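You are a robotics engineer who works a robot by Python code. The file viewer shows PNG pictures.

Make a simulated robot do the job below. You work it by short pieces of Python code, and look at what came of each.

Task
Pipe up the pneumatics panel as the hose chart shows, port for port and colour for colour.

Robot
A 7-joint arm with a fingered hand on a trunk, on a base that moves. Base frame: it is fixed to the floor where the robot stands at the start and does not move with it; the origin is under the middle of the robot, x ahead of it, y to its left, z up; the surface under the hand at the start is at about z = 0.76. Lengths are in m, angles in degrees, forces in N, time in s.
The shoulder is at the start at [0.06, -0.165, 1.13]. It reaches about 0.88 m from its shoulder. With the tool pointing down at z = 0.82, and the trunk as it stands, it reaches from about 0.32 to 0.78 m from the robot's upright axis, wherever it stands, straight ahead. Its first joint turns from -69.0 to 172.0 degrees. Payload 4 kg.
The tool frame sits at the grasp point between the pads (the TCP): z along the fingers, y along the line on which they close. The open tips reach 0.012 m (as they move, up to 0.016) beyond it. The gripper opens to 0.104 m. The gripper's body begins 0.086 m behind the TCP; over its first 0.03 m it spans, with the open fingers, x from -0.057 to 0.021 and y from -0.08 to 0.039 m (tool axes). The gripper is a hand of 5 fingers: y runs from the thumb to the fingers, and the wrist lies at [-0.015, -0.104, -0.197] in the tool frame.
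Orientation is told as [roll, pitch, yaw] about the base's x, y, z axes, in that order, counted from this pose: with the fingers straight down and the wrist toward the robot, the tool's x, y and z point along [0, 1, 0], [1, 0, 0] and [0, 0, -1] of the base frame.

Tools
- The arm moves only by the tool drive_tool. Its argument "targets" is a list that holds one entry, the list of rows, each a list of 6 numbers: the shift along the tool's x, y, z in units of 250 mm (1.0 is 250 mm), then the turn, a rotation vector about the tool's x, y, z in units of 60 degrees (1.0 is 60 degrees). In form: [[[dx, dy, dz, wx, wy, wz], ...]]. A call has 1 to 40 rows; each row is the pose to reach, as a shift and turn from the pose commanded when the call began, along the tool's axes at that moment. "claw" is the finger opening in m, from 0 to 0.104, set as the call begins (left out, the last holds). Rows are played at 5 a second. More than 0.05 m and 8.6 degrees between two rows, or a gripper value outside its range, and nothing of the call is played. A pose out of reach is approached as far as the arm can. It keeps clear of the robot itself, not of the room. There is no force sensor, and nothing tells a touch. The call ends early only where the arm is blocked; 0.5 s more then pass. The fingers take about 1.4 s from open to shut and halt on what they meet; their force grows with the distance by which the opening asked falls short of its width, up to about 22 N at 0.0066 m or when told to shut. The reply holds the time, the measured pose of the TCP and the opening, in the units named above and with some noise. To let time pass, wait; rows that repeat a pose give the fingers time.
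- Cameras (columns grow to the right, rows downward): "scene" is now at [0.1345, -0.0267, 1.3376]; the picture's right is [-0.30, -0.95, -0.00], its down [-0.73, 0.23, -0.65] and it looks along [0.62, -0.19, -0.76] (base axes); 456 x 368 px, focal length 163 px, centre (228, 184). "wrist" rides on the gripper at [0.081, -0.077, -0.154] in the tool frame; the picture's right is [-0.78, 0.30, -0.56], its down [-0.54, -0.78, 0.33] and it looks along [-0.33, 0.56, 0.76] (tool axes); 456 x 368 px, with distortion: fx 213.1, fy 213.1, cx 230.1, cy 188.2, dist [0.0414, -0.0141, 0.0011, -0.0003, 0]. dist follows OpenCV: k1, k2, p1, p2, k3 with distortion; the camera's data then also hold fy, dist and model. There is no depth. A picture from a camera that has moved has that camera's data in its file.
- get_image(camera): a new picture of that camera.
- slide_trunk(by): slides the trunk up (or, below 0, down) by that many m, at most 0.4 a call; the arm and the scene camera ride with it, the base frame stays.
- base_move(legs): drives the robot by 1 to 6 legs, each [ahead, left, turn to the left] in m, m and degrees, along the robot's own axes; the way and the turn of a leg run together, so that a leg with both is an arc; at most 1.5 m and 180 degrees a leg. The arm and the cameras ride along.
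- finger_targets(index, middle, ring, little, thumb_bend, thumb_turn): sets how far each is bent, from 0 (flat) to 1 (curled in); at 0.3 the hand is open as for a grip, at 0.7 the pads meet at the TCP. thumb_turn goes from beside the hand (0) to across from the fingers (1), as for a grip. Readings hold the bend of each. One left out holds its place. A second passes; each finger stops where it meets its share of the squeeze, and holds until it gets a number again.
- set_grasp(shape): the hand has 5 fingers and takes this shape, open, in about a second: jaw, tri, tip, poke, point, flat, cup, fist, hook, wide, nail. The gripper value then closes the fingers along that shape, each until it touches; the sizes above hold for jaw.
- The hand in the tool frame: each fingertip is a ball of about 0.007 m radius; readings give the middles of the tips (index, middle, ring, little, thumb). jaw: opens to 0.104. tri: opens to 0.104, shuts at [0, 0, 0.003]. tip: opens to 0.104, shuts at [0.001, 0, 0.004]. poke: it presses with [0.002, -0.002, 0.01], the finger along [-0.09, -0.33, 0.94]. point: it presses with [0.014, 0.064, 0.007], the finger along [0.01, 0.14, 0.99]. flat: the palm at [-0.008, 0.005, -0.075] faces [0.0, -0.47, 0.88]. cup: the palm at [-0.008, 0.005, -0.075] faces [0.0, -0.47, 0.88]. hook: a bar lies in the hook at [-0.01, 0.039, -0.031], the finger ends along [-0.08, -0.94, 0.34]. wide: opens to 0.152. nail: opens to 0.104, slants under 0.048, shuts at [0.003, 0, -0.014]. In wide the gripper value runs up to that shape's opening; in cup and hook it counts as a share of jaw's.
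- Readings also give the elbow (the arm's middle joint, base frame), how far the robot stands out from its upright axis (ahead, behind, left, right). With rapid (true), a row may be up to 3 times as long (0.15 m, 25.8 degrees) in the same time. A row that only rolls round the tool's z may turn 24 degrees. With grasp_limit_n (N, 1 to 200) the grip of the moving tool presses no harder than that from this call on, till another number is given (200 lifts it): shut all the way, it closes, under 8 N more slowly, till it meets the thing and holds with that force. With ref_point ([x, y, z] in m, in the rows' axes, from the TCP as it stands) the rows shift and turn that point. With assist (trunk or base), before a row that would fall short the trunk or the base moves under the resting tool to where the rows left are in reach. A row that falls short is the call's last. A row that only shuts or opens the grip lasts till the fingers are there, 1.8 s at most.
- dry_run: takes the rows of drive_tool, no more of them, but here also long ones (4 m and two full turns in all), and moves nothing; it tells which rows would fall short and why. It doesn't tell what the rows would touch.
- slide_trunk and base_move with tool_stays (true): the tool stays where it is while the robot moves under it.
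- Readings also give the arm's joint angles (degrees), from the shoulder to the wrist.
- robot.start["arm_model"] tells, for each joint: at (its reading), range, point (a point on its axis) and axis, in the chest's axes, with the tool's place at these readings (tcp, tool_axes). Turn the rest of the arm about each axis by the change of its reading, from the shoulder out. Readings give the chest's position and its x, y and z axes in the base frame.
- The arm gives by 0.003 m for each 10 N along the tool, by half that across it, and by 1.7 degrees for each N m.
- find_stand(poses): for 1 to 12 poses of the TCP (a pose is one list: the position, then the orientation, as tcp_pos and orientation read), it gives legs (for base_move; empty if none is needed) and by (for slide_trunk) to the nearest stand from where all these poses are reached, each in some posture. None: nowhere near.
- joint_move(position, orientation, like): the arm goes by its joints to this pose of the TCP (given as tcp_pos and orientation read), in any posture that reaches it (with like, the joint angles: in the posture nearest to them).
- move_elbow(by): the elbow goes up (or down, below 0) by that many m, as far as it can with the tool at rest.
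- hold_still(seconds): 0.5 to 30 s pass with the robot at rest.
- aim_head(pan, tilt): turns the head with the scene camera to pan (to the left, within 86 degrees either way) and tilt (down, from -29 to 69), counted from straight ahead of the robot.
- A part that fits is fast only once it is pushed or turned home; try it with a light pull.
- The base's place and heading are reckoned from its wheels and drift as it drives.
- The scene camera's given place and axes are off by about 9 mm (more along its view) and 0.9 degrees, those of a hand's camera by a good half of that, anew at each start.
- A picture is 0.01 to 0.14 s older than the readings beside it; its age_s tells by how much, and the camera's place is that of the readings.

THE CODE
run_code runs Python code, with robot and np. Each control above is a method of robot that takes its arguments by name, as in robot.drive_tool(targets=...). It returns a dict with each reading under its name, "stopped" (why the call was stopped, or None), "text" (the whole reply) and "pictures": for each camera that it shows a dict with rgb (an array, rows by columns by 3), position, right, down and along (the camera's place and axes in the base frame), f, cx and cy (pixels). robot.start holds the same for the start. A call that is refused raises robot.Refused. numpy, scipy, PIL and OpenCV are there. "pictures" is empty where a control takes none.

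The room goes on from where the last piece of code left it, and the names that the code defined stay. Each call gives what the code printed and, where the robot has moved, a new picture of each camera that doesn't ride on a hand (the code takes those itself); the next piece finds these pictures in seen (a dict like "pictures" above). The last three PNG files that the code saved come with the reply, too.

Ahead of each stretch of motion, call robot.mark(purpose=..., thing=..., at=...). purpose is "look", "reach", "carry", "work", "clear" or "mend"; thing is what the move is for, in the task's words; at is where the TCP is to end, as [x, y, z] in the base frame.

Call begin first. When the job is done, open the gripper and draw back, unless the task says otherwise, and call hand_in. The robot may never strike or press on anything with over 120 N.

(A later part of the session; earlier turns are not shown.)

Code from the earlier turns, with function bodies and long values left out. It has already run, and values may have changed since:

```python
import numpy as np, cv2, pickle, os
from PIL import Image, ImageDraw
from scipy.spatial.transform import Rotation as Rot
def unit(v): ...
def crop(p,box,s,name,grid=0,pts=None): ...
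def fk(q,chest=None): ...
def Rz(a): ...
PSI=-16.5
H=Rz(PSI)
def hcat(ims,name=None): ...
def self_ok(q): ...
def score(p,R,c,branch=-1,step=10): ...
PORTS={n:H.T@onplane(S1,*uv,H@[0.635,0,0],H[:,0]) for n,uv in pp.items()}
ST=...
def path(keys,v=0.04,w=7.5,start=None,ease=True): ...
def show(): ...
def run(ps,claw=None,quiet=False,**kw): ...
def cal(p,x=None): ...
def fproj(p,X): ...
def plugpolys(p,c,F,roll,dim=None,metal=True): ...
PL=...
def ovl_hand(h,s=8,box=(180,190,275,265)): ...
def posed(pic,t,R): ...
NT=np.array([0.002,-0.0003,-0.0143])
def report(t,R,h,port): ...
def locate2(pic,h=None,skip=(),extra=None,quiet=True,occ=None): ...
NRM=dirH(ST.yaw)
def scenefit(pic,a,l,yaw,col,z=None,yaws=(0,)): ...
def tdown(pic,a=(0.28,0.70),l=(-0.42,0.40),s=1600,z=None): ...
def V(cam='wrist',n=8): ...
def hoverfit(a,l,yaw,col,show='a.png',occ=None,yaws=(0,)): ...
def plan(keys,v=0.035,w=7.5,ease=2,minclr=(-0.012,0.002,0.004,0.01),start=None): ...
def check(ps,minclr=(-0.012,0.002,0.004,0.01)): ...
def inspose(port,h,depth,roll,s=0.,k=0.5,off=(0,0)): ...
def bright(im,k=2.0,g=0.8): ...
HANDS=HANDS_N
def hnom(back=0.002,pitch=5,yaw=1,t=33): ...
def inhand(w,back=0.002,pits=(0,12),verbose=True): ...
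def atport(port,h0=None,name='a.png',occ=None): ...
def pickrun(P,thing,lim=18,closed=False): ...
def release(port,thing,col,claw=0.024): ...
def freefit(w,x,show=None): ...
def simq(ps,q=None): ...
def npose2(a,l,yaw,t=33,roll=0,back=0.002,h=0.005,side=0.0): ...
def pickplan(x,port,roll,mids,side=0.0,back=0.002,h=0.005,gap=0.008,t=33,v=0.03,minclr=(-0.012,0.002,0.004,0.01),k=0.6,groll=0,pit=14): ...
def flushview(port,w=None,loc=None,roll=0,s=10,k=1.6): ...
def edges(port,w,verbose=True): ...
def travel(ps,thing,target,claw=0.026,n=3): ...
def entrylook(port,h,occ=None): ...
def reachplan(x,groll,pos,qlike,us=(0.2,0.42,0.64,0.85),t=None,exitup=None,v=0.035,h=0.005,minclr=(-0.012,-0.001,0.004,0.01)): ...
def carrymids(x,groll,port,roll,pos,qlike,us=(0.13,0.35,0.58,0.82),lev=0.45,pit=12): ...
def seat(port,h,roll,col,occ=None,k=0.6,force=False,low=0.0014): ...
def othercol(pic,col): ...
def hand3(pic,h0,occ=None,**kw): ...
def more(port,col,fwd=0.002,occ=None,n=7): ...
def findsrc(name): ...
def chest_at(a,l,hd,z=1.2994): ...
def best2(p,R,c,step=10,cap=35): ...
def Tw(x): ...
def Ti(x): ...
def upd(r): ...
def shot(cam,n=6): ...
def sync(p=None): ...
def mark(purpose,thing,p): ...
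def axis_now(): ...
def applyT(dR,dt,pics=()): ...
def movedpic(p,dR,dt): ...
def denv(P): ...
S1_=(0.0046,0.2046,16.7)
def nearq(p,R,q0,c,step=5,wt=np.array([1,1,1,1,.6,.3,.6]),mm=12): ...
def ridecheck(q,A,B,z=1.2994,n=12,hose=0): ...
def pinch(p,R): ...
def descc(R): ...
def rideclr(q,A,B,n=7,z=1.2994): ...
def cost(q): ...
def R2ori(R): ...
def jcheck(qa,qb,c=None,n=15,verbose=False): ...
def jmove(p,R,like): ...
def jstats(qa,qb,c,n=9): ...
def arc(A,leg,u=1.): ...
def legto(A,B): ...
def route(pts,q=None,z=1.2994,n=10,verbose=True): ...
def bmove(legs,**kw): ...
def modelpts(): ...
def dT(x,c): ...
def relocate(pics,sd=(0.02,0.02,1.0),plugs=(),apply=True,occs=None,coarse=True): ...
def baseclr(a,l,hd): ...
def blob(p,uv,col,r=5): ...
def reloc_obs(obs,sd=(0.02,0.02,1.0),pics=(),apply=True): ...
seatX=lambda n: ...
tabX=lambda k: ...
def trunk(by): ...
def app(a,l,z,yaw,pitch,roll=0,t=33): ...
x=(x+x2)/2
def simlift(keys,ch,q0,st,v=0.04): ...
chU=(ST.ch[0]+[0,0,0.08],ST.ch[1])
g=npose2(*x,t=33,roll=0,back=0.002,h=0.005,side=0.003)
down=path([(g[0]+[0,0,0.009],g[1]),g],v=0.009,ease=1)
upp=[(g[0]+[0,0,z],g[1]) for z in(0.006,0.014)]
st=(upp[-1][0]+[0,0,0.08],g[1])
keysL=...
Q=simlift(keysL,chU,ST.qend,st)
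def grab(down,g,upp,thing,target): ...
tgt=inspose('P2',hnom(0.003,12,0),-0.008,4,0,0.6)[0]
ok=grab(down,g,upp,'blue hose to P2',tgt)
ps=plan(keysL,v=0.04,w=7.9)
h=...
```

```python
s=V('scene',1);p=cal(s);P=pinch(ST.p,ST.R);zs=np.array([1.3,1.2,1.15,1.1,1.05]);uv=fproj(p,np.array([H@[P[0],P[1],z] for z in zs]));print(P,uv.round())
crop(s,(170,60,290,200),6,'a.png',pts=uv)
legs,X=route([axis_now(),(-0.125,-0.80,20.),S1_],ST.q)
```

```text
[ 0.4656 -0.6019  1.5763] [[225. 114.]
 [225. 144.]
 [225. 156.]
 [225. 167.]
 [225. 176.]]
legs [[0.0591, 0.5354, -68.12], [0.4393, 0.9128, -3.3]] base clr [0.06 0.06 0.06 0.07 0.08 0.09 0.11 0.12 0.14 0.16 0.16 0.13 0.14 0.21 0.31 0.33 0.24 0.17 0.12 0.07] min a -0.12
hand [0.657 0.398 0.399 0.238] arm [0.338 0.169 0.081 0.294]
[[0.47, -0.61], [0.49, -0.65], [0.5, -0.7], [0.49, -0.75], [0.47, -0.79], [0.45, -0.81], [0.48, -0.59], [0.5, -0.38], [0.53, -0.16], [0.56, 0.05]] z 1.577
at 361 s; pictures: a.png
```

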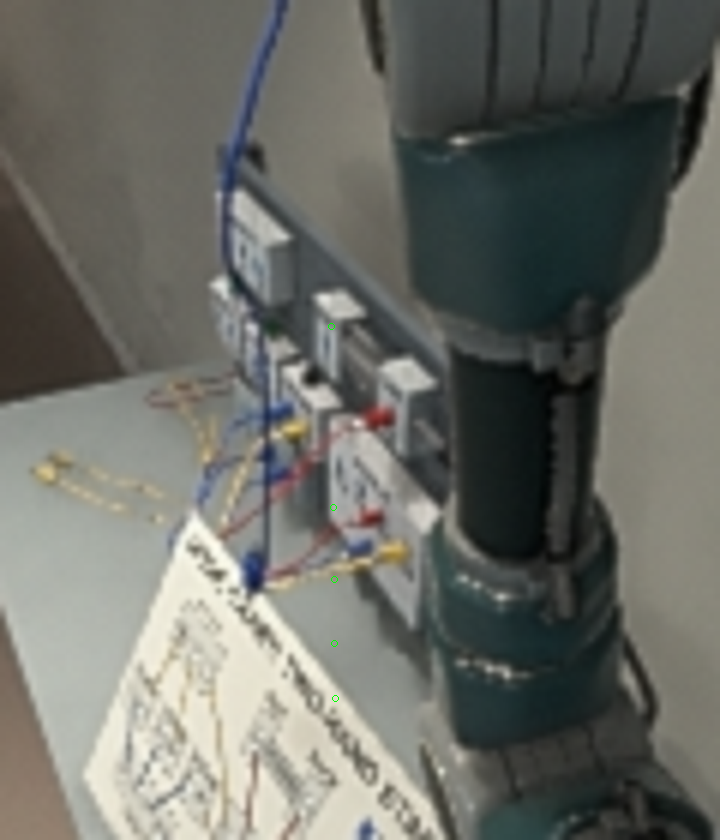

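```python
hn=hnom(0.003,8,0)
for S in[(0.005,0.205,16.7),(0.0,0.30,16.7),(0.0,0.40,16.7),(0.02,0.30,5),(0.0,0.3,28)]:
    c=chest_at(*S);o=[]
    for port,ro in(('P2',4),('P1',4),('B2',4),('B1',4),('A1',4),('Y',4),('X',4),('Z',28),('V14',8),('V4',12),('C1',8)):
        s_,q=score(*inspose(port,hn,0.01,ro,1,1),c,step=12);o.append('%s %d(%s)'%(port,s_,'-' if q is None else int(q[5])))
    g2=npose2(0.38,0.28,140,33,0);s_,q=score(*g2,c,step=12)
    print(S,round(baseclr(*S),2),' '.join(o),'pick',round(s_),None if q is None else q.round())
```

```text
(0.005, 0.205, 16.7) 0.07 P2 30(-82) P1 28(-85) B2 23(-86) B1 19(-95) A1 13(-101) Y 12(-102) X 3(-85) Z 14(-94) V14 39(-74) V4 45(-69) C1 29(-83) pick 53 [ 29.  45. -77.  91.  84. -18.  -2.]
(0.0, 0.3, 16.7) 0.05 P2 37(-77) P1 32(-82) B2 32(-82) B1 28(-86) A1 18(-96) Y 19(-95) X 15(-99) Z 25(-84) V14 50(-62) V4 57(-55) C1 39(-71) pick 52 [ 12.  53. -56.  92. 102. -27. -29.]
(0.0, 0.4, 16.7) 0.02 P2 45(-69) P1 41(-72) B2 38(-76) B1 34(-80) A1 26(-88) Y 22(-87) X 21(-91) Z 39(-75) V14 49(-53) V4 33(-49) C1 46(-52) pick 56 [ -9.  52. -26.  88. 106. -44. -45.]
(0.02, 0.3, 5) 0.04 P2 36(-78) P1 32(-82) B2 31(-83) B1 27(-87) A1 18(-96) Y 17(-97) X 7(-107) Z 26(-88) V14 48(-66) V4 56(-58) C1 39(-75) pick 54 [ 26.  46. -72.  90.  98. -29. -26.]
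(0.0, 0.3, 28) 0.03 P2 37(-77) P1 35(-78) B2 33(-81) B1 29(-85) A1 23(-91) Y 21(-93) X 17(-97) Z 25(-89) V14 47(-67) V4 49(-63) C1 38(-44) pick 49 [ -8.  58. -39.  95. 110. -22. -36.]
at 361 s; pictures: none, as the robot has not moved
```

```python
S2_=(-0.03,0.36,16.7);MID=(-0.125,-0.80,20.)
legs,X=route([axis_now(),MID,S2_],ST.q)
r=bmove(legs);ST.stand=2
s=V('scene');w=V();p=cal(s)
crop(s,(0,0,456,368),2.5,'a.png',pts=fproj(p,modelpts()));h=hand3(w,h,upsd=0.001,up0=0.0005)
```

```text
legs [[0.0591, 0.5354, -68.12], [0.4554, 1.0713, -3.3]] base clr [0.06 0.06 0.06 0.07 0.08 0.09 0.11 0.12 0.14 0.16 0.16 0.13 0.16 0.26 0.38 0.28 0.21 0.16 0.11 0.06] min a -0.12
hand [0.657 0.41  0.399 0.27 ] arm [0.338 0.213 0.081 0.294]
[[0.47, -0.61], [0.49, -0.65], [0.5, -0.7], [0.49, -0.75], [0.47, -0.79], [0.45, -0.81], [0.47, -0.56], [0.49, -0.31], [0.51, -0.06], [0.53, 0.19]] z 1.577
axis [-0.05   0.386 17.725] stopped None
t 372.0 tcpH [0.5385 0.3733 1.581 ] err mm [-5.2  3.  -3.5] deg [-0.03 -0.28 -0.15] open 0.0093 q [ 62.  11.  -5. 124. -10. -75. 117.] elbowH [0.394 0.259 1.16 ] chest [0.0885, 0.3592, 1.2992] stopped None
   tips [0.0032, 0.0098, -0.0133] [0.0033, -0.0132, -0.0164] arm clr [0.337 0.243 0.565 0.411]
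in hand: c mm [ 1.9 -0.   0.5] yaw,pitch,roll [  1.8   7.8 -17.2] ray shift 0.4 rms 1.9 tip [30.5  2.2  5.5] px [206.2 209.7]
at 373 s; pictures: scene, a.png
```

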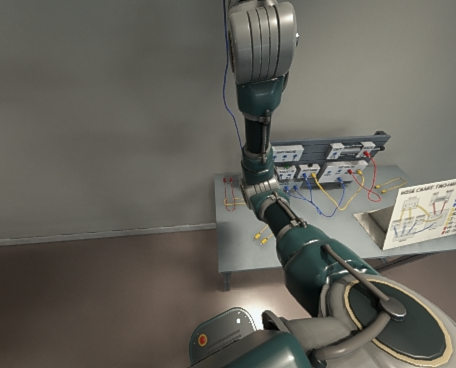

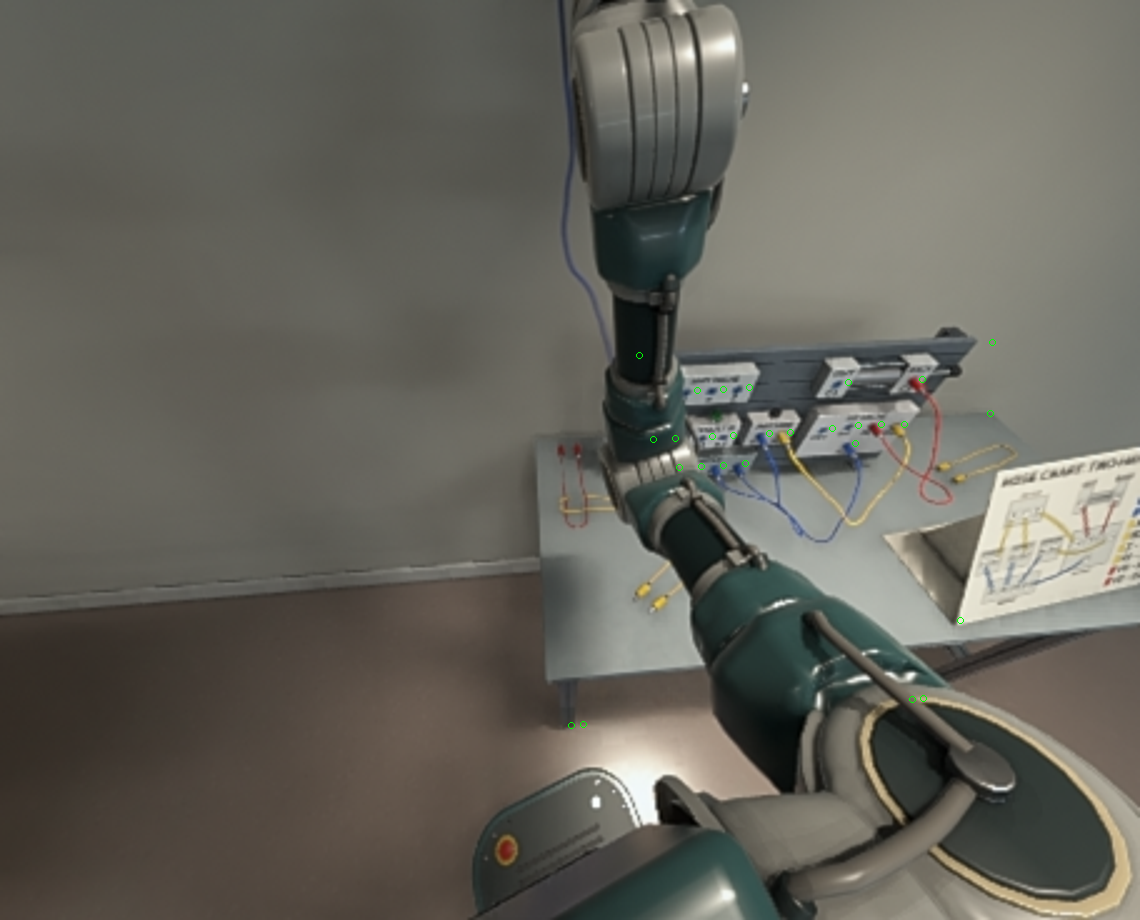

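```python
def armmask(p,pad=0.012):
    m=np.zeros((368,456),np.uint8);pc=cal(p);_,R,pts,_=fk(ST.q,ST.ch);sh,el,wr=pts[1],pts[3],pts[5];s_=np.linspace(0,1,14)[:,None]
    P=np.vstack([sh+(el-sh)*s_,el+(wr-el)*s_,HANDS[:,:3]@ST.R.T+ST.p]);rad=np.r_[np.interp(s_[:,0],np.linspace(0,1,7),[.085,.07,.06,.045,.045,.055,.062]),np.interp(s_[:,0],np.linspace(0,1,7),[.062,.05,.04,.038,.04,.045,.06]),HANDS[:,3]]
    for X,r in zip(P,rad):
        v=X-pc['position'];d=np.linalg.norm(v);v=v/d;e1=unit(np.cross(v,[0.1,0.2,1]));e2=np.cross(v,e1);b=np.radians(np.arange(16)*22.5)
        Q=X+(np.outer(np.cos(b),e1)+np.outer(np.sin(b),e2))*(r*0.85+pad*0.3)
        if ((Q-pc['position'])@pc['along']).min()<0.02:continue
        cv2.fillConvexPoly(m,np.round(fproj(pc,Q)).astype(np.int32),1)
    return m>0
PL['y2a']=(0.406,0.203,129);PL['y2b']=(0.379,0.177,124)
oc=armmask(s)
x=relocate([s],sd=(0.022,0.022,1.2),plugs=['r1a','r1b','y4a','y4b'],occs=[oc],apply=False)
c=ST.ch[0]*[1,1,0];p=cal(movedpic(s,*dT(x,c)));crop(s,(200,120,420,260),5,'a.png',pts=fproj(p,np.vstack([modelpts(),[tabX(k) for k in('r1a','r1b','y4a','y4b','y2a','y2b')]])))
```

```text
drift [ 0.0082 -0.0169 -0.4846] sd [0.0014 0.0018 0.1333] {'sY': 0.2, 'sZ': 0.1, 'sC1': 0.1, 'sB2': 0.5, 'sV14': 0.2, 'sV4': 0.2, 'sr1a': 0.2, 'sr1b': 0.1, 'sy4a': 0.3, 'sy4b': 0.1}
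at 373 s; pictures: a.png
```

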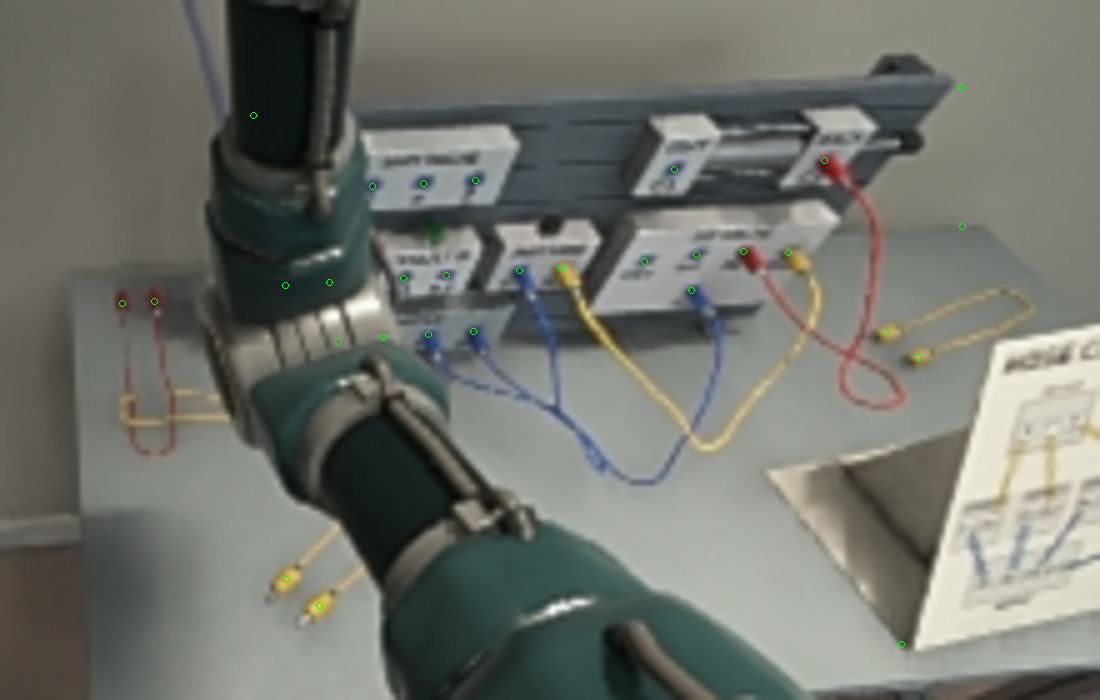

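```python
applyT(*dT(x,c),[s,w]);print(np.round(axis_now(),3),pinch(ST.p,ST.R).round(3),descc(ST.R));sync()
end=inspose('P2',h,-0.008,4,0,0.6)
for keys in([app(0.50,0.31,1.42,45,82),app(0.475,0.29,1.24,55,72),app(0.475,0.22,1.14,45,55),app(0.495,0.13,1.02,28,32),app(0.545,0.075,0.90,10,8)],
            [app(0.51,0.32,1.42,58,82),app(0.485,0.30,1.24,70,75),app(0.485,0.22,1.14,58,55),app(0.505,0.13,1.02,35,28),app(0.55,0.075,0.90,12,4)],
            [app(0.52,0.32,1.42,58,85),app(0.50,0.30,1.24,70,85),app(0.50,0.22,1.14,58,65),app(0.515,0.13,1.01,35,35),app(0.55,0.075,0.895,12,6)]):
    Q=simlift(keys+[end],ST.ch,ST.q,(ST.cp,ST.cR),v=0.035);print('maxJ4',Q[:,3].max().round(),'minJ6',Q[:,5].min().round(),all(self_ok(q) for q in Q))
```

```text
[-0.041  0.369 17.24 ] [0.537 0.342 1.576] [47. 85. -0.]
[[ 59.  12.  -5. 126. -10. -75. 117.]
 [ 39.  14.  -1. 139.  -9. -69. 119.]
 [ 15.  17.   5. 144.  -6. -54. 121.]
 [ -8.  22.  11. 143.   3. -33. 122.]
 [-22.  23.  17. 140.   2. -28. 120.]
 [-29.  23.  21. 136.  -2. -33. 116.]
 [-27.  21.  21. 129.  -8. -44. 113.]
 [-16.  21.  16. 116. -17. -60. 110.]
 [  1.  20.  12.  93. -20. -71. 109.]
 [ 10.  20.  11.  79. -20. -71. 110.]]
[ 10.  20.  11.  79. -20. -71. 110.] 29 margin -10 dq 9 arm [0.167 0.084 0.422 0.288] hand [0.064 0.005 0.354 0.229] True
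maxJ4 144.0 minJ6 -75.0 True
[[ 58.  12.  -4. 126.  -8. -74. 117.]
 [ 37.  17.   5. 137.   8. -63. 117.]
 [ 12.  22.  12. 139.  23. -43. 113.]
 [-10.  31.  14. 135.  36. -19. 105.]
 [-25.  35.  21. 132.  35. -16. 101.]
 [-31.  30.  26. 131.  25. -27.  97.]
 [-24.  22.  25. 127.   8. -44.  95.]
 [-13.  18.  20. 116. -10. -61.  96.]
 [  3.  15.  17.  93. -22. -70. 101.]
 [ 11.  15.  17.  79. -25. -69. 105.]]
[ 11.  15.  17.  79. -25. -69. 105.] 29 margin 35 dq 9 arm [0.167 0.084 0.414 0.288] hand [0.064 0.005 0.354 0.229] True
maxJ4 139.0 minJ6 -74.0 True
[[ 58.  12.  -4. 126.  -8. -73. 117.]
 [ 36.  16.   4. 135.   6. -59. 118.]
 [ 13.  20.  11. 136.  19. -36. 116.]
 [ -7.  28.  10. 129.  30.  -9. 113.]
 [-21.  33.  16. 126.  28.  -4. 110.]
 [-29.  30.  22. 125.  21. -13. 104.]
 [-25.  22.  24. 123.   9. -30. 100.]
 [-17.  16.  23. 117.  -7. -49.  97.]
 [ -3.  13.  20. 102. -20. -65.  98.]
 [ 11.  13.  19.  80. -26. -68. 103.]]
[ 12.  13.  19.  79. -26. -68. 103.] 30 margin 35 dq 9 arm [0.167 0.084 0.403 0.288] hand [0.064 0.005 0.354 0.229] True
maxJ4 136.0 minJ6 -73.0 True
at 375 s; pictures: none, as the robot has not moved
```

```python
keys=[app(0.51,0.32,1.42,57,82),app(0.487,0.30,1.24,68,70),app(0.487,0.22,1.14,56,48),app(0.505,0.13,1.02,34,25),app(0.55,0.075,0.90,12,3)]
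end=inspose('P2',h,-0.010,4,0,0.6)
ps=plan(keys+[end],v=0.033,w=7.5)
if ST.ok:
    mark('carry','blue hose to P2',end[0]);run(ps)
    s=V('scene');tdown(s,(0.26,0.70),(-0.1,0.42),1600).save('b.png')
    h=atport('P2',h)
```

```text
rows 30 hand [0.064 0.006 0.353 0.231] [29 29 29 29] arm [0.167 0.086 0.42  0.29 ] [29 29 20 29] margin 4.0 q [ 10.  18.  13.  80. -22. -71. 108.] elbow [0.17 0.15 0.99]
t 383.5 tcpH [0.607  0.0572 0.8173] err mm [ 2.2 -1.9  0.2] deg [ 0.04 -0.19  0.13] open 0.0074 q [ 10.  20.  11.  80. -20. -71. 110.] elbowH [0.191 0.143 0.99 ] chest [0.0872, 0.3588, 1.2999] stopped None
   tips [0.0037, 0.0102, -0.0145] [0.0034, -0.0128, -0.0152] arm clr [0.169 0.088 0.42  0.291]
in hand: c mm [ 1.7 -0.  -1.3] yaw,pitch,roll [  0.6  11.5 -21.7] ray shift 0.8 rms 2.6 tip [30.3  1.2  5.6] px [206.8 208.6]
loc {'B1': 0.2, 'B2': 0.1, 'P1': 0.1, 'P2': 0.2} camdata-loc [ 0.8 -1.1 -0.6]
tip-port (in,left,up) mm [-10.6  -1.    0.7] yaw,pitch [-0.5  8.5]
at 384 s; pictures: scene, b.png, a.png
```

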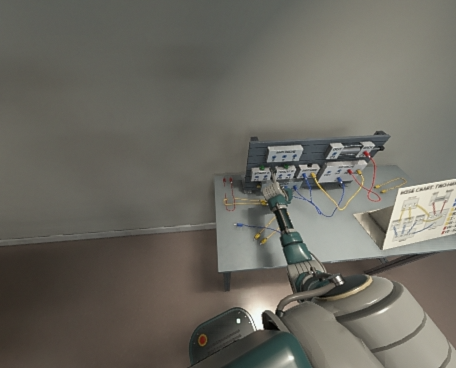

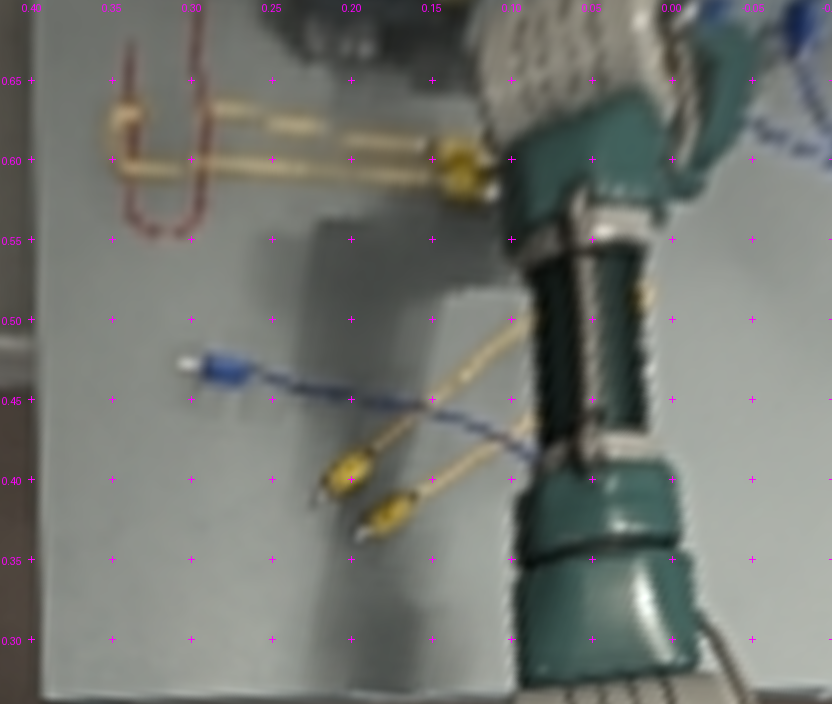

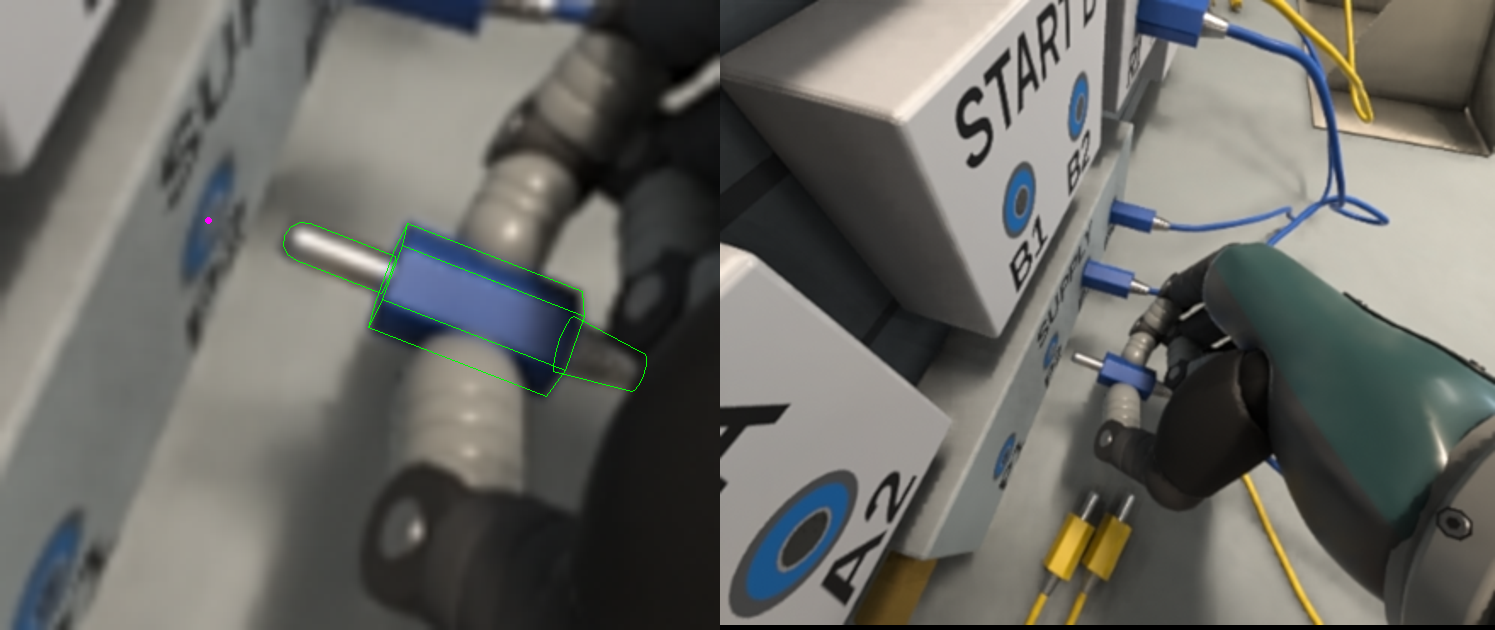

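```python
ST.bias=None
ok=seat('P2',h,4,'b');print(ok)
if ok:edges('P2',ST.w);flushview('P2').save('b.png')
```

```text
tip-port (in,left,up) mm [-10.6  -1.    0.7] yaw,pitch [-0.5  8.5]
rows 2 hand [0.064 0.003 0.354 0.221] [1 1 0 1] arm [0.169 0.078 0.421 0.281] [0 1 0 1] margin 43.0 q [ 12.  20.  11.  77. -20. -72. 108.] elbow [0.18 0.14 0.99]
in hand: c mm [ 1.8 -0.1 -1.4] yaw,pitch,roll [  0.5  11.5 -21.5] ray shift 0.3 rms 2.7 tip [30.3  1.1  5.5] px [206.9 208.6]
loc {'B1': 0.1, 'B2': 0.0, 'P1': 0.1, 'P2': 0.1} camdata-loc [ 0.6 -0.9 -0.6]
tip-port (in,left,up) mm [-4.3 -1.2 -1.6] yaw,pitch [-0.7  6.8]
tip-port (in,left,up) mm [-4.3 -1.2 -1.6] yaw,pitch [-0.7  6.8]
rows 6 hand [0.064 0.003 0.356 0.213] [0 4 0 4] arm [0.169 0.07  0.422 0.273] [4 4 0 4] margin 43.0 q [ 13.  20.  10.  75. -20. -71. 108.] elbow [0.19 0.14 0.99]
in hand: c mm [ 1.  -0.2 -0.3] yaw,pitch,roll [ -0.4  12.7 -20.6] ray shift -0.3 rms 2.7 tip [29.5  0.6  7.4] px [208.  207.1]
loc {'B1': 0.4, 'B2': 0.1, 'P1': 0.3} camdata-loc [-0.4 -1.5 -1.1]
tip-port (in,left,up) mm [3.6 0.  0.9] yaw,pitch [-1.   7.8]
rows 16 hand [0.066 0.002 0.358 0.207] [ 5  4  0 14] arm [0.165 0.062 0.422 0.266] [ 5 15  4 15] margin 43.0 q [ 15.  20.  10.  73. -22. -67. 112.] elbow [0.2  0.14 1.  ]
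loc {'B1': 0.2, 'B2': 0.1, 'P1': 0.3} camdata-loc [-0.5 -0.7 -1.6]
P2 depth mm 15.3 side -0.6 yaw,pitch,roll [ -0.4  -0.3 -18.6] rms 2.2
tips rel plug centre (ahead,left,up) mm [-0.9  0.6 -0.1]
overshoot 6.9
loc {'B2': 0.0, 'P1': 0.1} camdata-loc [ 0.3  0.1 -0.4]
P2 depth mm 15.1 side -0.2 yaw,pitch,roll [ -0.6   0.6 -19.3] rms 2.5
tips rel plug centre (ahead,left,up) mm [-2.1  1.1  0.3]
pull load mm 2.6
True
P2 W162 front, rear (chroma), front (luma) (np.float64(0.1), np.float64(-26.4), np.float64(-0.6))
at 390 s; pictures: scene, a.png, b.png
```

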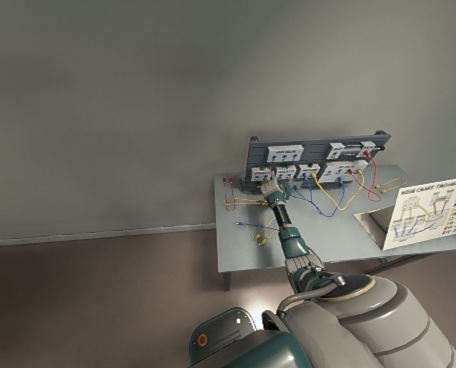

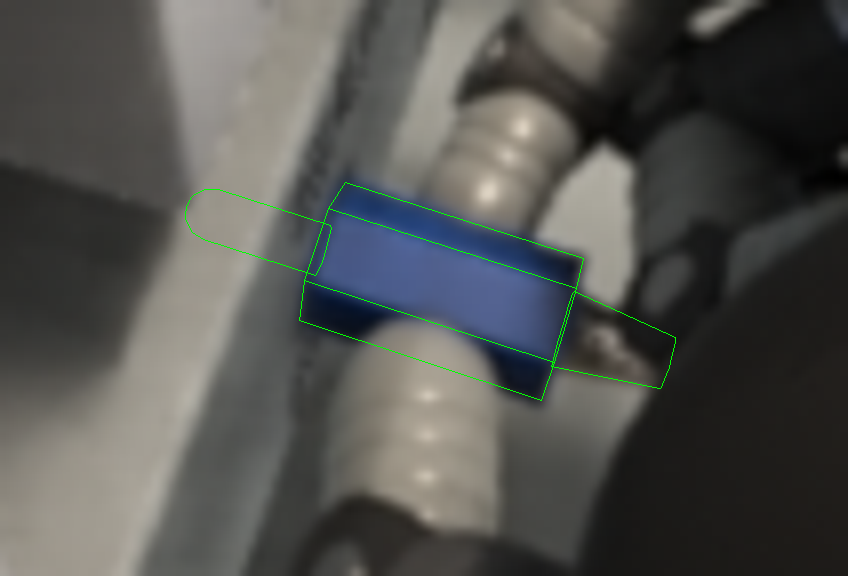

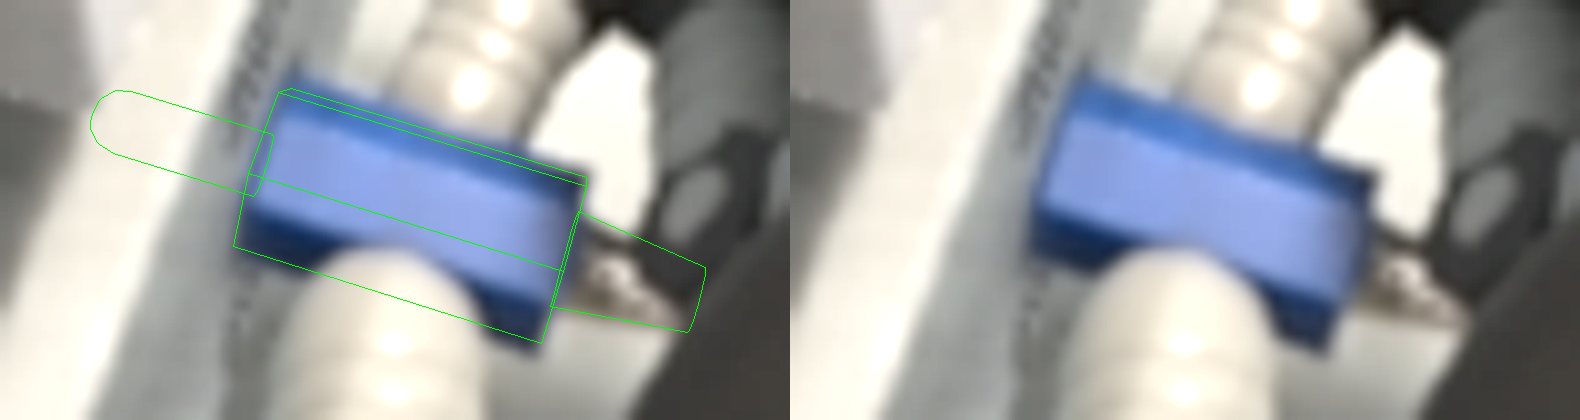

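```python
xb=scenefit(s,0.468,0.278,80,'b',yaws=(0,-10,10))
ps,g=reachplan(xb,0,[(0.575,0.085,0.895),(0.54,0.13,0.905),(0.50,0.19,0.88),(0.475,0.25,0.83)],[10,35,-20,95,30,-40,60])
Q,mg,dq=simq(ps);print(Q[::3].round(),dq)
```

```text
scene fit [ 0.4682  0.2781 80.7789] rms 1.6
goal q [-14.  36. -12.  99.  22. -29.  60.]
[array([19., -2.,  2.]), array([37., -3.,  1.]), array([55., -3.,  1.]), array([71., -2.,  0.])]
rows 17 hand [0.023 0.005 0.362 0.221] [16  0  0  0] arm [0.113 0.077 0.412 0.28 ] [16  0  5  0] margin 31.0 q [-14.  38. -14.  99.  20. -28.  63.] elbow [0.08 0.02 1.03]
[[ 12.  20.  10.  78. -21. -69. 111.]
 [  5.  21.  12.  93. -17. -75. 106.]
 [ -5.  28.  11. 105.  -2. -69.  90.]
 [-16.  32.   6. 113.   8. -57.  79.]
 [-17.  35.  -5. 106.  14. -40.  69.]
 [-14.  38. -14.  99.  20. -28.  63.]] 8.406422954351711
at 390 s; pictures: scene
```

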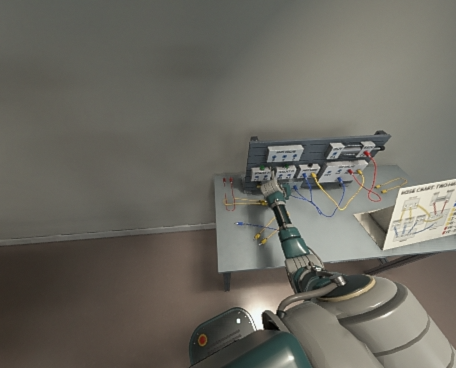

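```python
release('P2','blue plug in P2','b')
ps,g=reachplan(xb,0,[(0.575,0.085,0.895),(0.54,0.13,0.905),(0.50,0.19,0.88),(0.475,0.25,0.83)],[10,35,-20,95,30,-40,60])
if ST.ok:
    travel(ps,'other plug of the blue hose from P2',g[0]);x=hoverfit(*xb,'b',yaws=(0,-10,10));w=ST.views['W%d'%ST.n];x2,dz=freefit(w,x)
```

```text
goal q [-14.  36. -12.  99.  22. -29.  59.]
[array([19., -1.,  2.]), array([37., -2.,  1.]), array([55., -3.,  1.]), array([71., -2.,  0.])]
rows 17 hand [0.023 0.002 0.363 0.219] [16  0  0  0] arm [0.113 0.075 0.412 0.277] [16  0  5  0] margin 31.0 q [-14.  38. -13.  99.  21. -28.  63.] elbow [0.08 0.02 1.03]
t 395.8 tcpH [0.4663 0.2804 0.7771] err mm [ 1.3 -1.4  1. ] deg [-0.46  0.28  0.26] open 0.0257 q [-14.  38. -14.  99.  21. -29.  62.] elbowH [0.102 0.02  1.032] chest [0.0866, 0.3602, 1.2995] stopped None
   tips [0.0026, 0.0196, -0.0142] [0.002, -0.0204, -0.0155] arm clr [0.116 0.235 0.417 0.44 ]
hover fit [ 0.4756  0.2775 82.5993 -4.7222] rms 1.9
free [0.4739 0.2773 0.769 ] dz 3.1 yaw 82.6 pitch -1.5 roll 57 rms 2.4
at 396 s; pictures: scene, a.png
```

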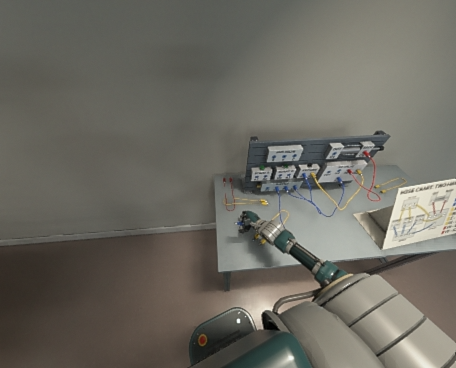

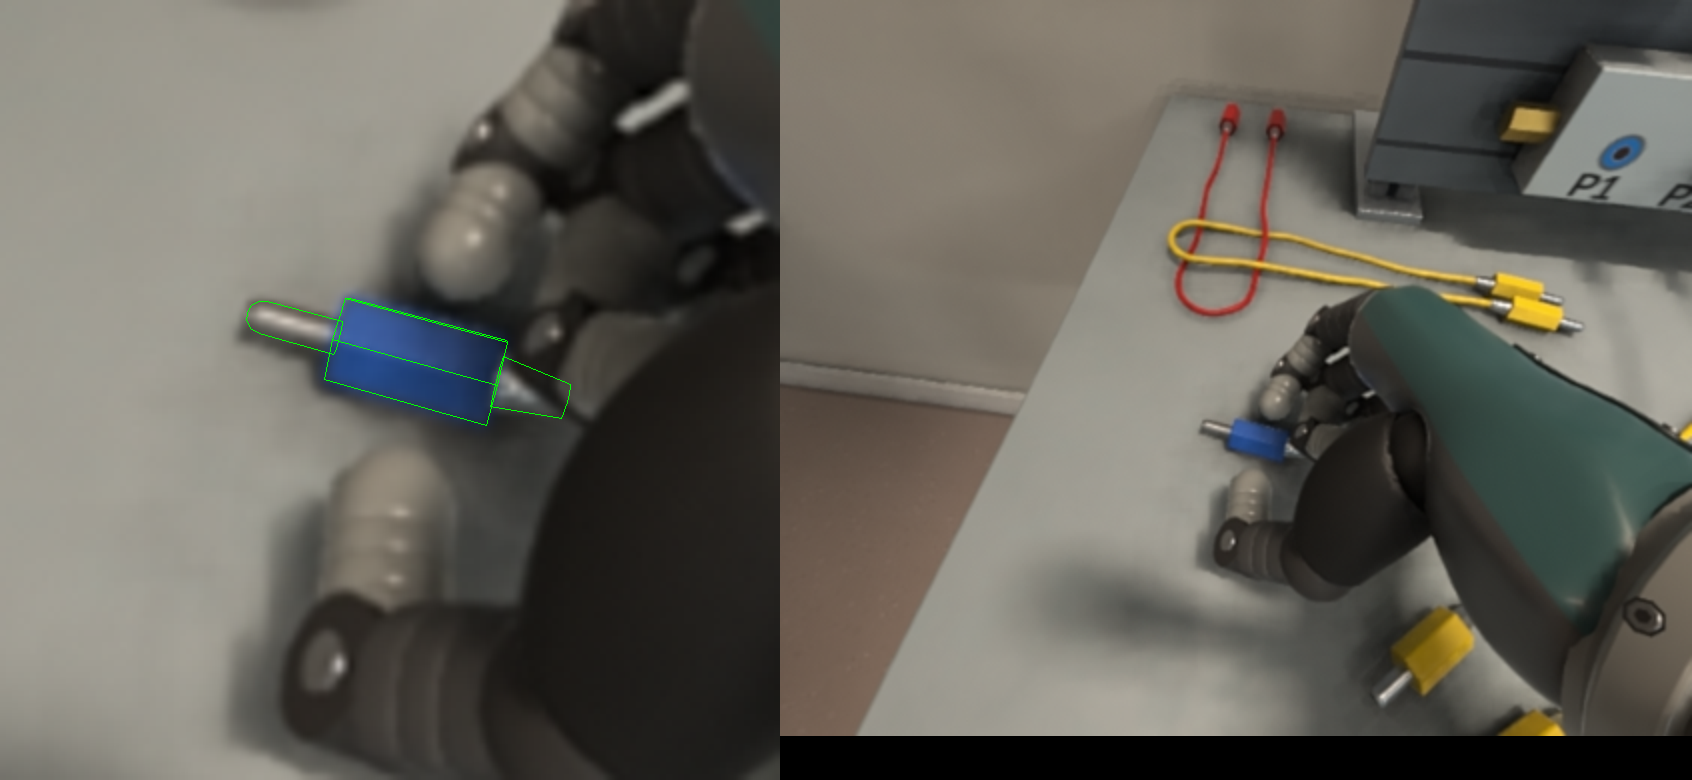

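```python
x=(x+x2)/2
mids=carrymids(x,0,'B1',4,[(0.476,0.265,0.83),(0.49,0.21,0.90),(0.52,0.14,0.94),(0.565,0.085,0.94)],[10,25,10,100,-15,-80,105])
P=pickplan(x,'B1',4,mids,h=0.0058,pit=11)
```

```text
goal q [ 13.  21.  13.  92. -17. -86. 100.]
[array([73., -1., -0.]), array([58., -3., -1.]), array([39., -3., -1.]), array([18., -3.,  1.])]
rows 20 hand [-0.001  0.024  0.359  0.226] [ 1 19 15 19] arm [0.09  0.081 0.407 0.286] [ 1 19  3 19] margin 25.0 q [ 12.  24.  11.  92. -15. -86. 102.] elbow [0.19 0.12 1.  ]
at 396 s; pictures: scene
```

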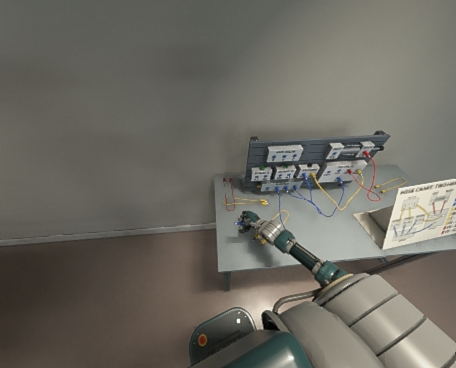

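```python
if pickrun(P,'other end of the blue hose to B1'):h=atport('B1')
```

```text
closed to 0.0101
lifted 0.01
t 403.8 tcpH [0.6077 0.0627 0.9135] err mm [ 1.4 -0.   1.6] deg [ 0.3  -0.19 -0.11] open 0.0082 q [ 12.  24.  11.  93. -15. -87. 103.] elbowH [0.206 0.122 1.003] chest [0.0877, 0.3588, 1.2982] stopped None
   tips [0.0035, 0.0088, -0.0141] [0.002, -0.0142, -0.0157] arm clr [0.189 0.083 0.426 0.288]
in hand: c mm [ 2.9 -0.   3.5] yaw,pitch,roll [  5.9  16.2 -20.5] ray shift -1.7 rms 5.3 tip [29.7  5.2 12.2] px [205.4 208.9]
loc {'Y': 0.1, 'A2': 0.3, 'B1': 0.1, 'B2': 0.1, 'V14': 11.0, 'V4': 0.3, 'P1': 0.2, 'y4a': 1.5, 'y4b': 0.7} camdata-loc [-0.6 -0.9 -1.3]
tip-port (in,left,up) mm [-9.2  4.6  7.5] yaw,pitch [ 4.7 12.5]
at 404 s; pictures: scene, a.png
```

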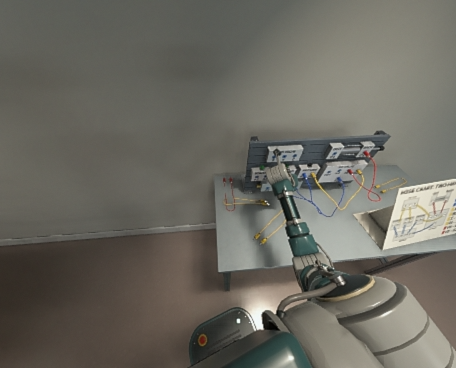

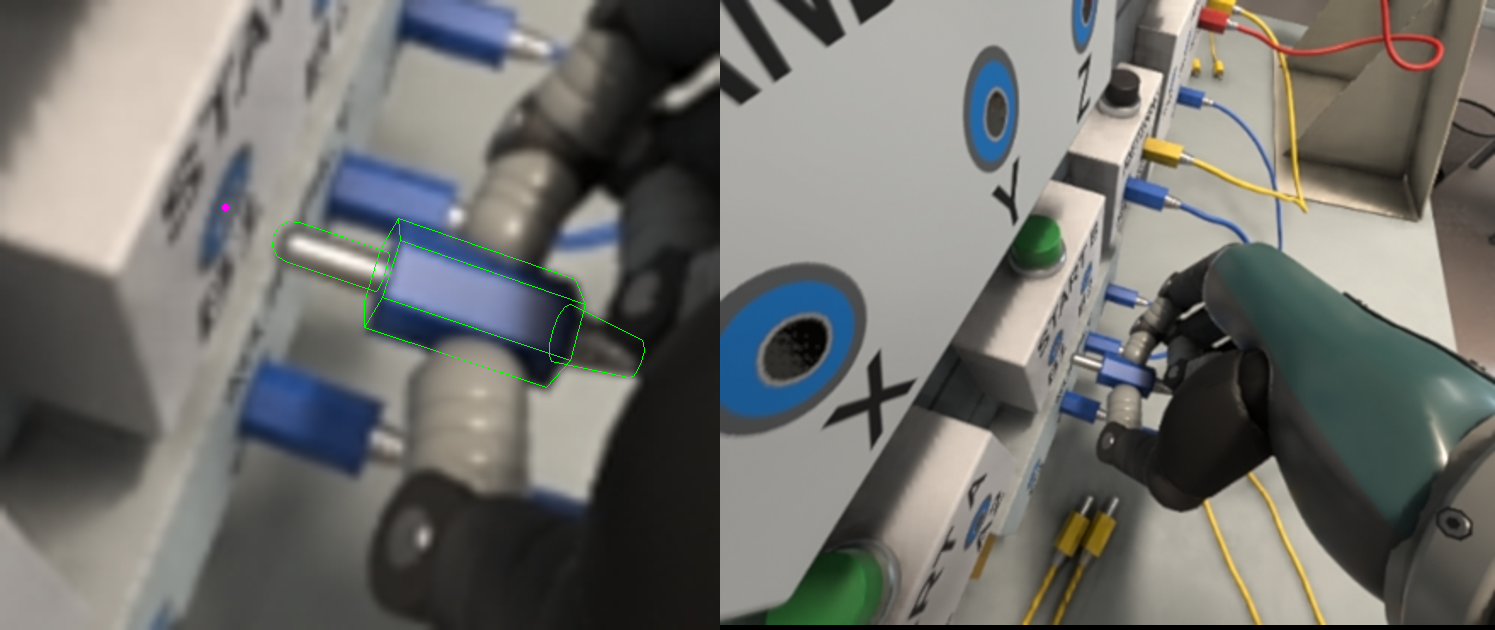

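```python
print(findsrc('_hand3b'));print(findsrc('plugmask'));print(findsrc('othercol'));print(findsrc('plugpolys'))
def seatedmask(w,pose,col=None,dil=3):
    pc=posed(w,*pose);m=np.zeros((368,456),np.uint8);Fp=Rz(PSI+ST.yaw)
    for n,c in ST.seated.items():
        if col and c!=col:continue
        X=H@PORTS[n]-NRM*0.0129
        if (X-pc['position'])@pc['along']<0.05:continue
        for k,poly in plugpolys(pc,X,Fp,0):cv2.fillPoly(m,[np.round(poly).astype(np.int32)],1)
    return cv2.dilate(m,cv2.getStructuringElement(cv2.MORPH_ELLIPSE,(2*dil+1,2*dil+1)))>0
w=ST.w;oc=seatedmask(w,w['pose'],'b')
best=None
for pit in(4,12):
    for ro in(0,-20,20):
        h0=hnom(0.002,pit);h0['x'][5]=ro;hh=hand3(w,h0,occ=oc,upsd=0.001,up0=0.0005,verbose=True)
        if best is None or hh['e']<best['e']:best=hh
h=hand3(w,best,occ=oc,upsd=0.001,up0=0.0005);report(*w['pose'],h,'B1')
im=crop(w,(185,180,275,255),8,None);mk=Image.fromarray((oc[180:255,185:275]*60).astype(np.uint8)).resize(im.size);im.paste((255,0,255),mask=mk)
hcat([bright(ovl_hand(h,8,(185,180,275,255)),1.2),im],'a.png')
```

```text
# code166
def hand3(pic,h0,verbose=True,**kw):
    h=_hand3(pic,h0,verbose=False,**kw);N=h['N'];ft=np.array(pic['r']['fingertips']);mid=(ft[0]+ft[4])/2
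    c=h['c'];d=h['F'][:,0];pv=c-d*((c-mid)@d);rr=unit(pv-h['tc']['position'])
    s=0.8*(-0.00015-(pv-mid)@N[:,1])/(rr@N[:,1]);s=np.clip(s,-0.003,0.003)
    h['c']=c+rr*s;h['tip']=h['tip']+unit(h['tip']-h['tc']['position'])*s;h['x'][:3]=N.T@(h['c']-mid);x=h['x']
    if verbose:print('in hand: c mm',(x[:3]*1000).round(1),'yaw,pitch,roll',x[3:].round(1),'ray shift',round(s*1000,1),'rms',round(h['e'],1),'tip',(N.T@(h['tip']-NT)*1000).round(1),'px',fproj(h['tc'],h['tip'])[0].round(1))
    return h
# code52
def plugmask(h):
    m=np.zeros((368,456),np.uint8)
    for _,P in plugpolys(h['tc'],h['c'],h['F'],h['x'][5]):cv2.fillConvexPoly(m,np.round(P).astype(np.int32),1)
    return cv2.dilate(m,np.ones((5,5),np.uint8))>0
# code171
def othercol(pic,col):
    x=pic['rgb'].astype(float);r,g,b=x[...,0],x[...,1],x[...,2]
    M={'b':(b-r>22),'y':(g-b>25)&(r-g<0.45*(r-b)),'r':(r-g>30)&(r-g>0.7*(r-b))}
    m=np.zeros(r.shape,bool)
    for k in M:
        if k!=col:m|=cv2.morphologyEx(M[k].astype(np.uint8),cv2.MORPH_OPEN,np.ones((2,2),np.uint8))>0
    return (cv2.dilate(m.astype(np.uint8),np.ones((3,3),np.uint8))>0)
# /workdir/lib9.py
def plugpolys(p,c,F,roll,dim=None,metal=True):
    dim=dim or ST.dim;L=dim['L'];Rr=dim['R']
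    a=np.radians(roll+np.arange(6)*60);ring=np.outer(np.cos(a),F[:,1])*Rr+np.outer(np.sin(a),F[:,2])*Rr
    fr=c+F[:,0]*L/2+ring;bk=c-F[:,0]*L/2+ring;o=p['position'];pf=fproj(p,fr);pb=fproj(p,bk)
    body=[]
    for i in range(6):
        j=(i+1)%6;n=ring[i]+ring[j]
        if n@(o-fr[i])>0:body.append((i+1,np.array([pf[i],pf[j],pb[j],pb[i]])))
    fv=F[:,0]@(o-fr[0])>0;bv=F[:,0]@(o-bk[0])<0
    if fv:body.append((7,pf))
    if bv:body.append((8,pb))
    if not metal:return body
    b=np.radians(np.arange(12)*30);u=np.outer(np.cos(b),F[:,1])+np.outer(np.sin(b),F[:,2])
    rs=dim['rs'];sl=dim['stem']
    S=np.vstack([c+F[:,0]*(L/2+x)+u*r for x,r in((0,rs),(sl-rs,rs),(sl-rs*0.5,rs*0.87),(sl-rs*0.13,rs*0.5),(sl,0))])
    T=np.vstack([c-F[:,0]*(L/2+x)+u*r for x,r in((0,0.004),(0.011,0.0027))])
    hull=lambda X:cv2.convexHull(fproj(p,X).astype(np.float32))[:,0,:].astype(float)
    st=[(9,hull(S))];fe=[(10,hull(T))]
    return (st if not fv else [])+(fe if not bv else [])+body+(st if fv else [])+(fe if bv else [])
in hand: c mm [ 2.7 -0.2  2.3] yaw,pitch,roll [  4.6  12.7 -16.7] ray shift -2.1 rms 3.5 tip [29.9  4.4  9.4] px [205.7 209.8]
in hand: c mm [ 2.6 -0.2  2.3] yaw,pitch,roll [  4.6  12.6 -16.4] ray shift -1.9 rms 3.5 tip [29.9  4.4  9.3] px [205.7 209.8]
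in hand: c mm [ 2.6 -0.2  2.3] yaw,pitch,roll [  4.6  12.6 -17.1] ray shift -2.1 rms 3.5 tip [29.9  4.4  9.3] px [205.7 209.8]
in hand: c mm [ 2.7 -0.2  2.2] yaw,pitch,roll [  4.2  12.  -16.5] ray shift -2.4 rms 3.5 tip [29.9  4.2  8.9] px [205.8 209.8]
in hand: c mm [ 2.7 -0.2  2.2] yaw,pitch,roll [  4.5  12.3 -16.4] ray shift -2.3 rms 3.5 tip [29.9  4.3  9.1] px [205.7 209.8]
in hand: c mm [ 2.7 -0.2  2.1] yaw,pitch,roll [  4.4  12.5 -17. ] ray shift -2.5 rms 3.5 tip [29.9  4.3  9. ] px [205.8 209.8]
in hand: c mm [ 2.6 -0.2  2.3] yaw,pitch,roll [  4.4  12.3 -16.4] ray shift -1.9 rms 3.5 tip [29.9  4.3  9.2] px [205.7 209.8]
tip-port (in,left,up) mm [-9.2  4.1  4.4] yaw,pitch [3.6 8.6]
at 404 s; pictures: a.png
```

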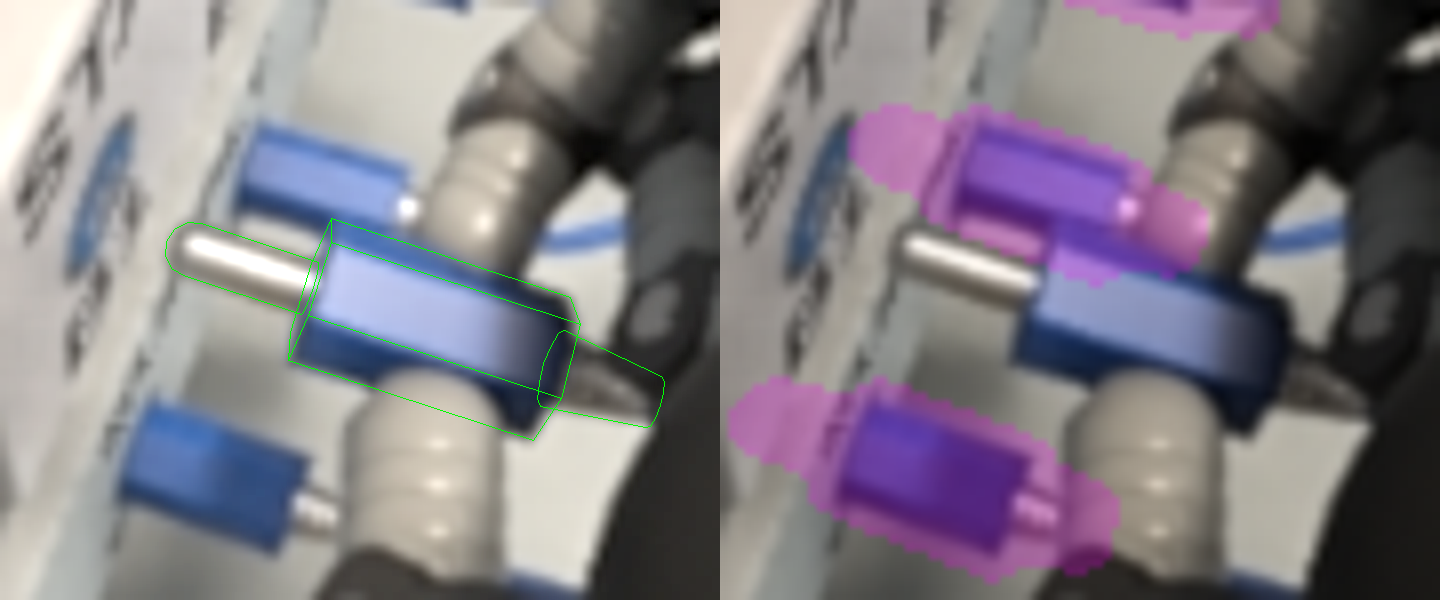

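```python
def alongray(h,s,sc=0.6):
    g=dict(h);g['tip']=h['tip']+unit(h['tip']-h['tc']['position'])*s;g['c']=h['c']+unit(h['c']-h['tc']['position'])*s*sc
    d=unit(g['tip']-g['c']);ax=np.cross(h['F'][:,0],d);g['F']=Rot.from_rotvec(ax).as_matrix()@h['F'];g['x']=h['x'].copy();return g
def enter(port,h,roll,col,occ=None,k=0.6,low=0.0014):
    """line up with a fixed in-hand model, then start the nose"""
    nm={'b':'blue','y':'yellow','r':'red'}[col];e=report(ST.cp,ST.cR,h,port)
    if np.hypot(e[1],e[2]+low)>0.002 or e[0]<-0.009:
        ps=plan([inspose(port,h,-0.004,roll,0,k,off=(0,-low))],v=0.005,w=3)
        if not ST.ok:return None
        run(ps,quiet=True);w=V();ST.cp,ST.cR=locate2(w,h,occ=occ);e=report(ST.cp,ST.cR,h,port);ST.w=w
    ds=[d for d in(-0.005,-0.003,-0.001,0.0015,0.0035,0.0042,0.0042) if d>e[0]+0.0005]
    ps=check([inspose(port,h,d,roll,0,k,off=(0,-low)) for d in ds],minclr=(-0.012,0.0,0.004,0.01))
    if not ST.ok:return None
    mark('work','push the %s plug into %s'%(nm,port),inspose(port,h,0.0151,roll,1,1)[0])
    run(ps,claw=0.0,grasp_limit_n=22,quiet=True);ST.h=h
    return True
h=alongray(h,0.0026);print((h['N'].T@(h['tip']-NT)*1000).round(1));ST.cp,ST.cR=w['pose']
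if enter('B1',h,4,'b'):
    oc=seatedmask(V(),(ST.cp,ST.cR),'b');e,h2=entrylook('B1',h,oc)
```

```text
[30.5  3.2  6.9]
tip-port (in,left,up) mm [-8.8  3.1  2. ] yaw,pitch [2.9 6.7]
rows 2 hand [0.156 0.015 0.362 0.218] [1 1 0 1] arm [0.189 0.073 0.427 0.278] [1 1 0 1] margin 28.0 q [ 14.  24.  10.  90. -16. -87. 104.] elbow [0.2  0.12 1.  ]
loc {'A2': 0.1, 'B1': 0.2, 'B2': 0.1, 'V14': 8.9, 'V4': 0.1, 'P1': 0.5, 'y4a': 1.0, 'y4b': 0.5} camdata-loc [ 0.1 -0.4 -0.6]
tip-port (in,left,up) mm [-3.4 -0.3 -2.9] yaw,pitch [1.2 5.6]
rows 5 hand [0.156 0.007 0.363 0.21 ] [0 3 0 3] arm [0.189 0.065 0.429 0.269] [0 3 0 3] margin 28.0 q [ 15.  24.  10.  88. -16. -87. 103.] elbow [0.2  0.12 1.  ]
in hand: c mm [1.4 0.1 1.9] yaw,pitch,roll [ 10.1   3.7 -19.6] ray shift -0.3 rms 3.3 tip [28.7  5.4  4.6] px [206.9 214.1]
loc {'A2': 0.1, 'V14': 0.4, 'V4': 0.6, 'P1': 0.3, 'y4a': 3.2, 'y4b': 0.6} camdata-loc [-1.9 -1.   0.4]
tip-port (in,left,up) mm [-0.2 -0.3 -4.5] yaw,pitch [ 8.1 -0.8]
at 408 s; pictures: scene, a.png
```

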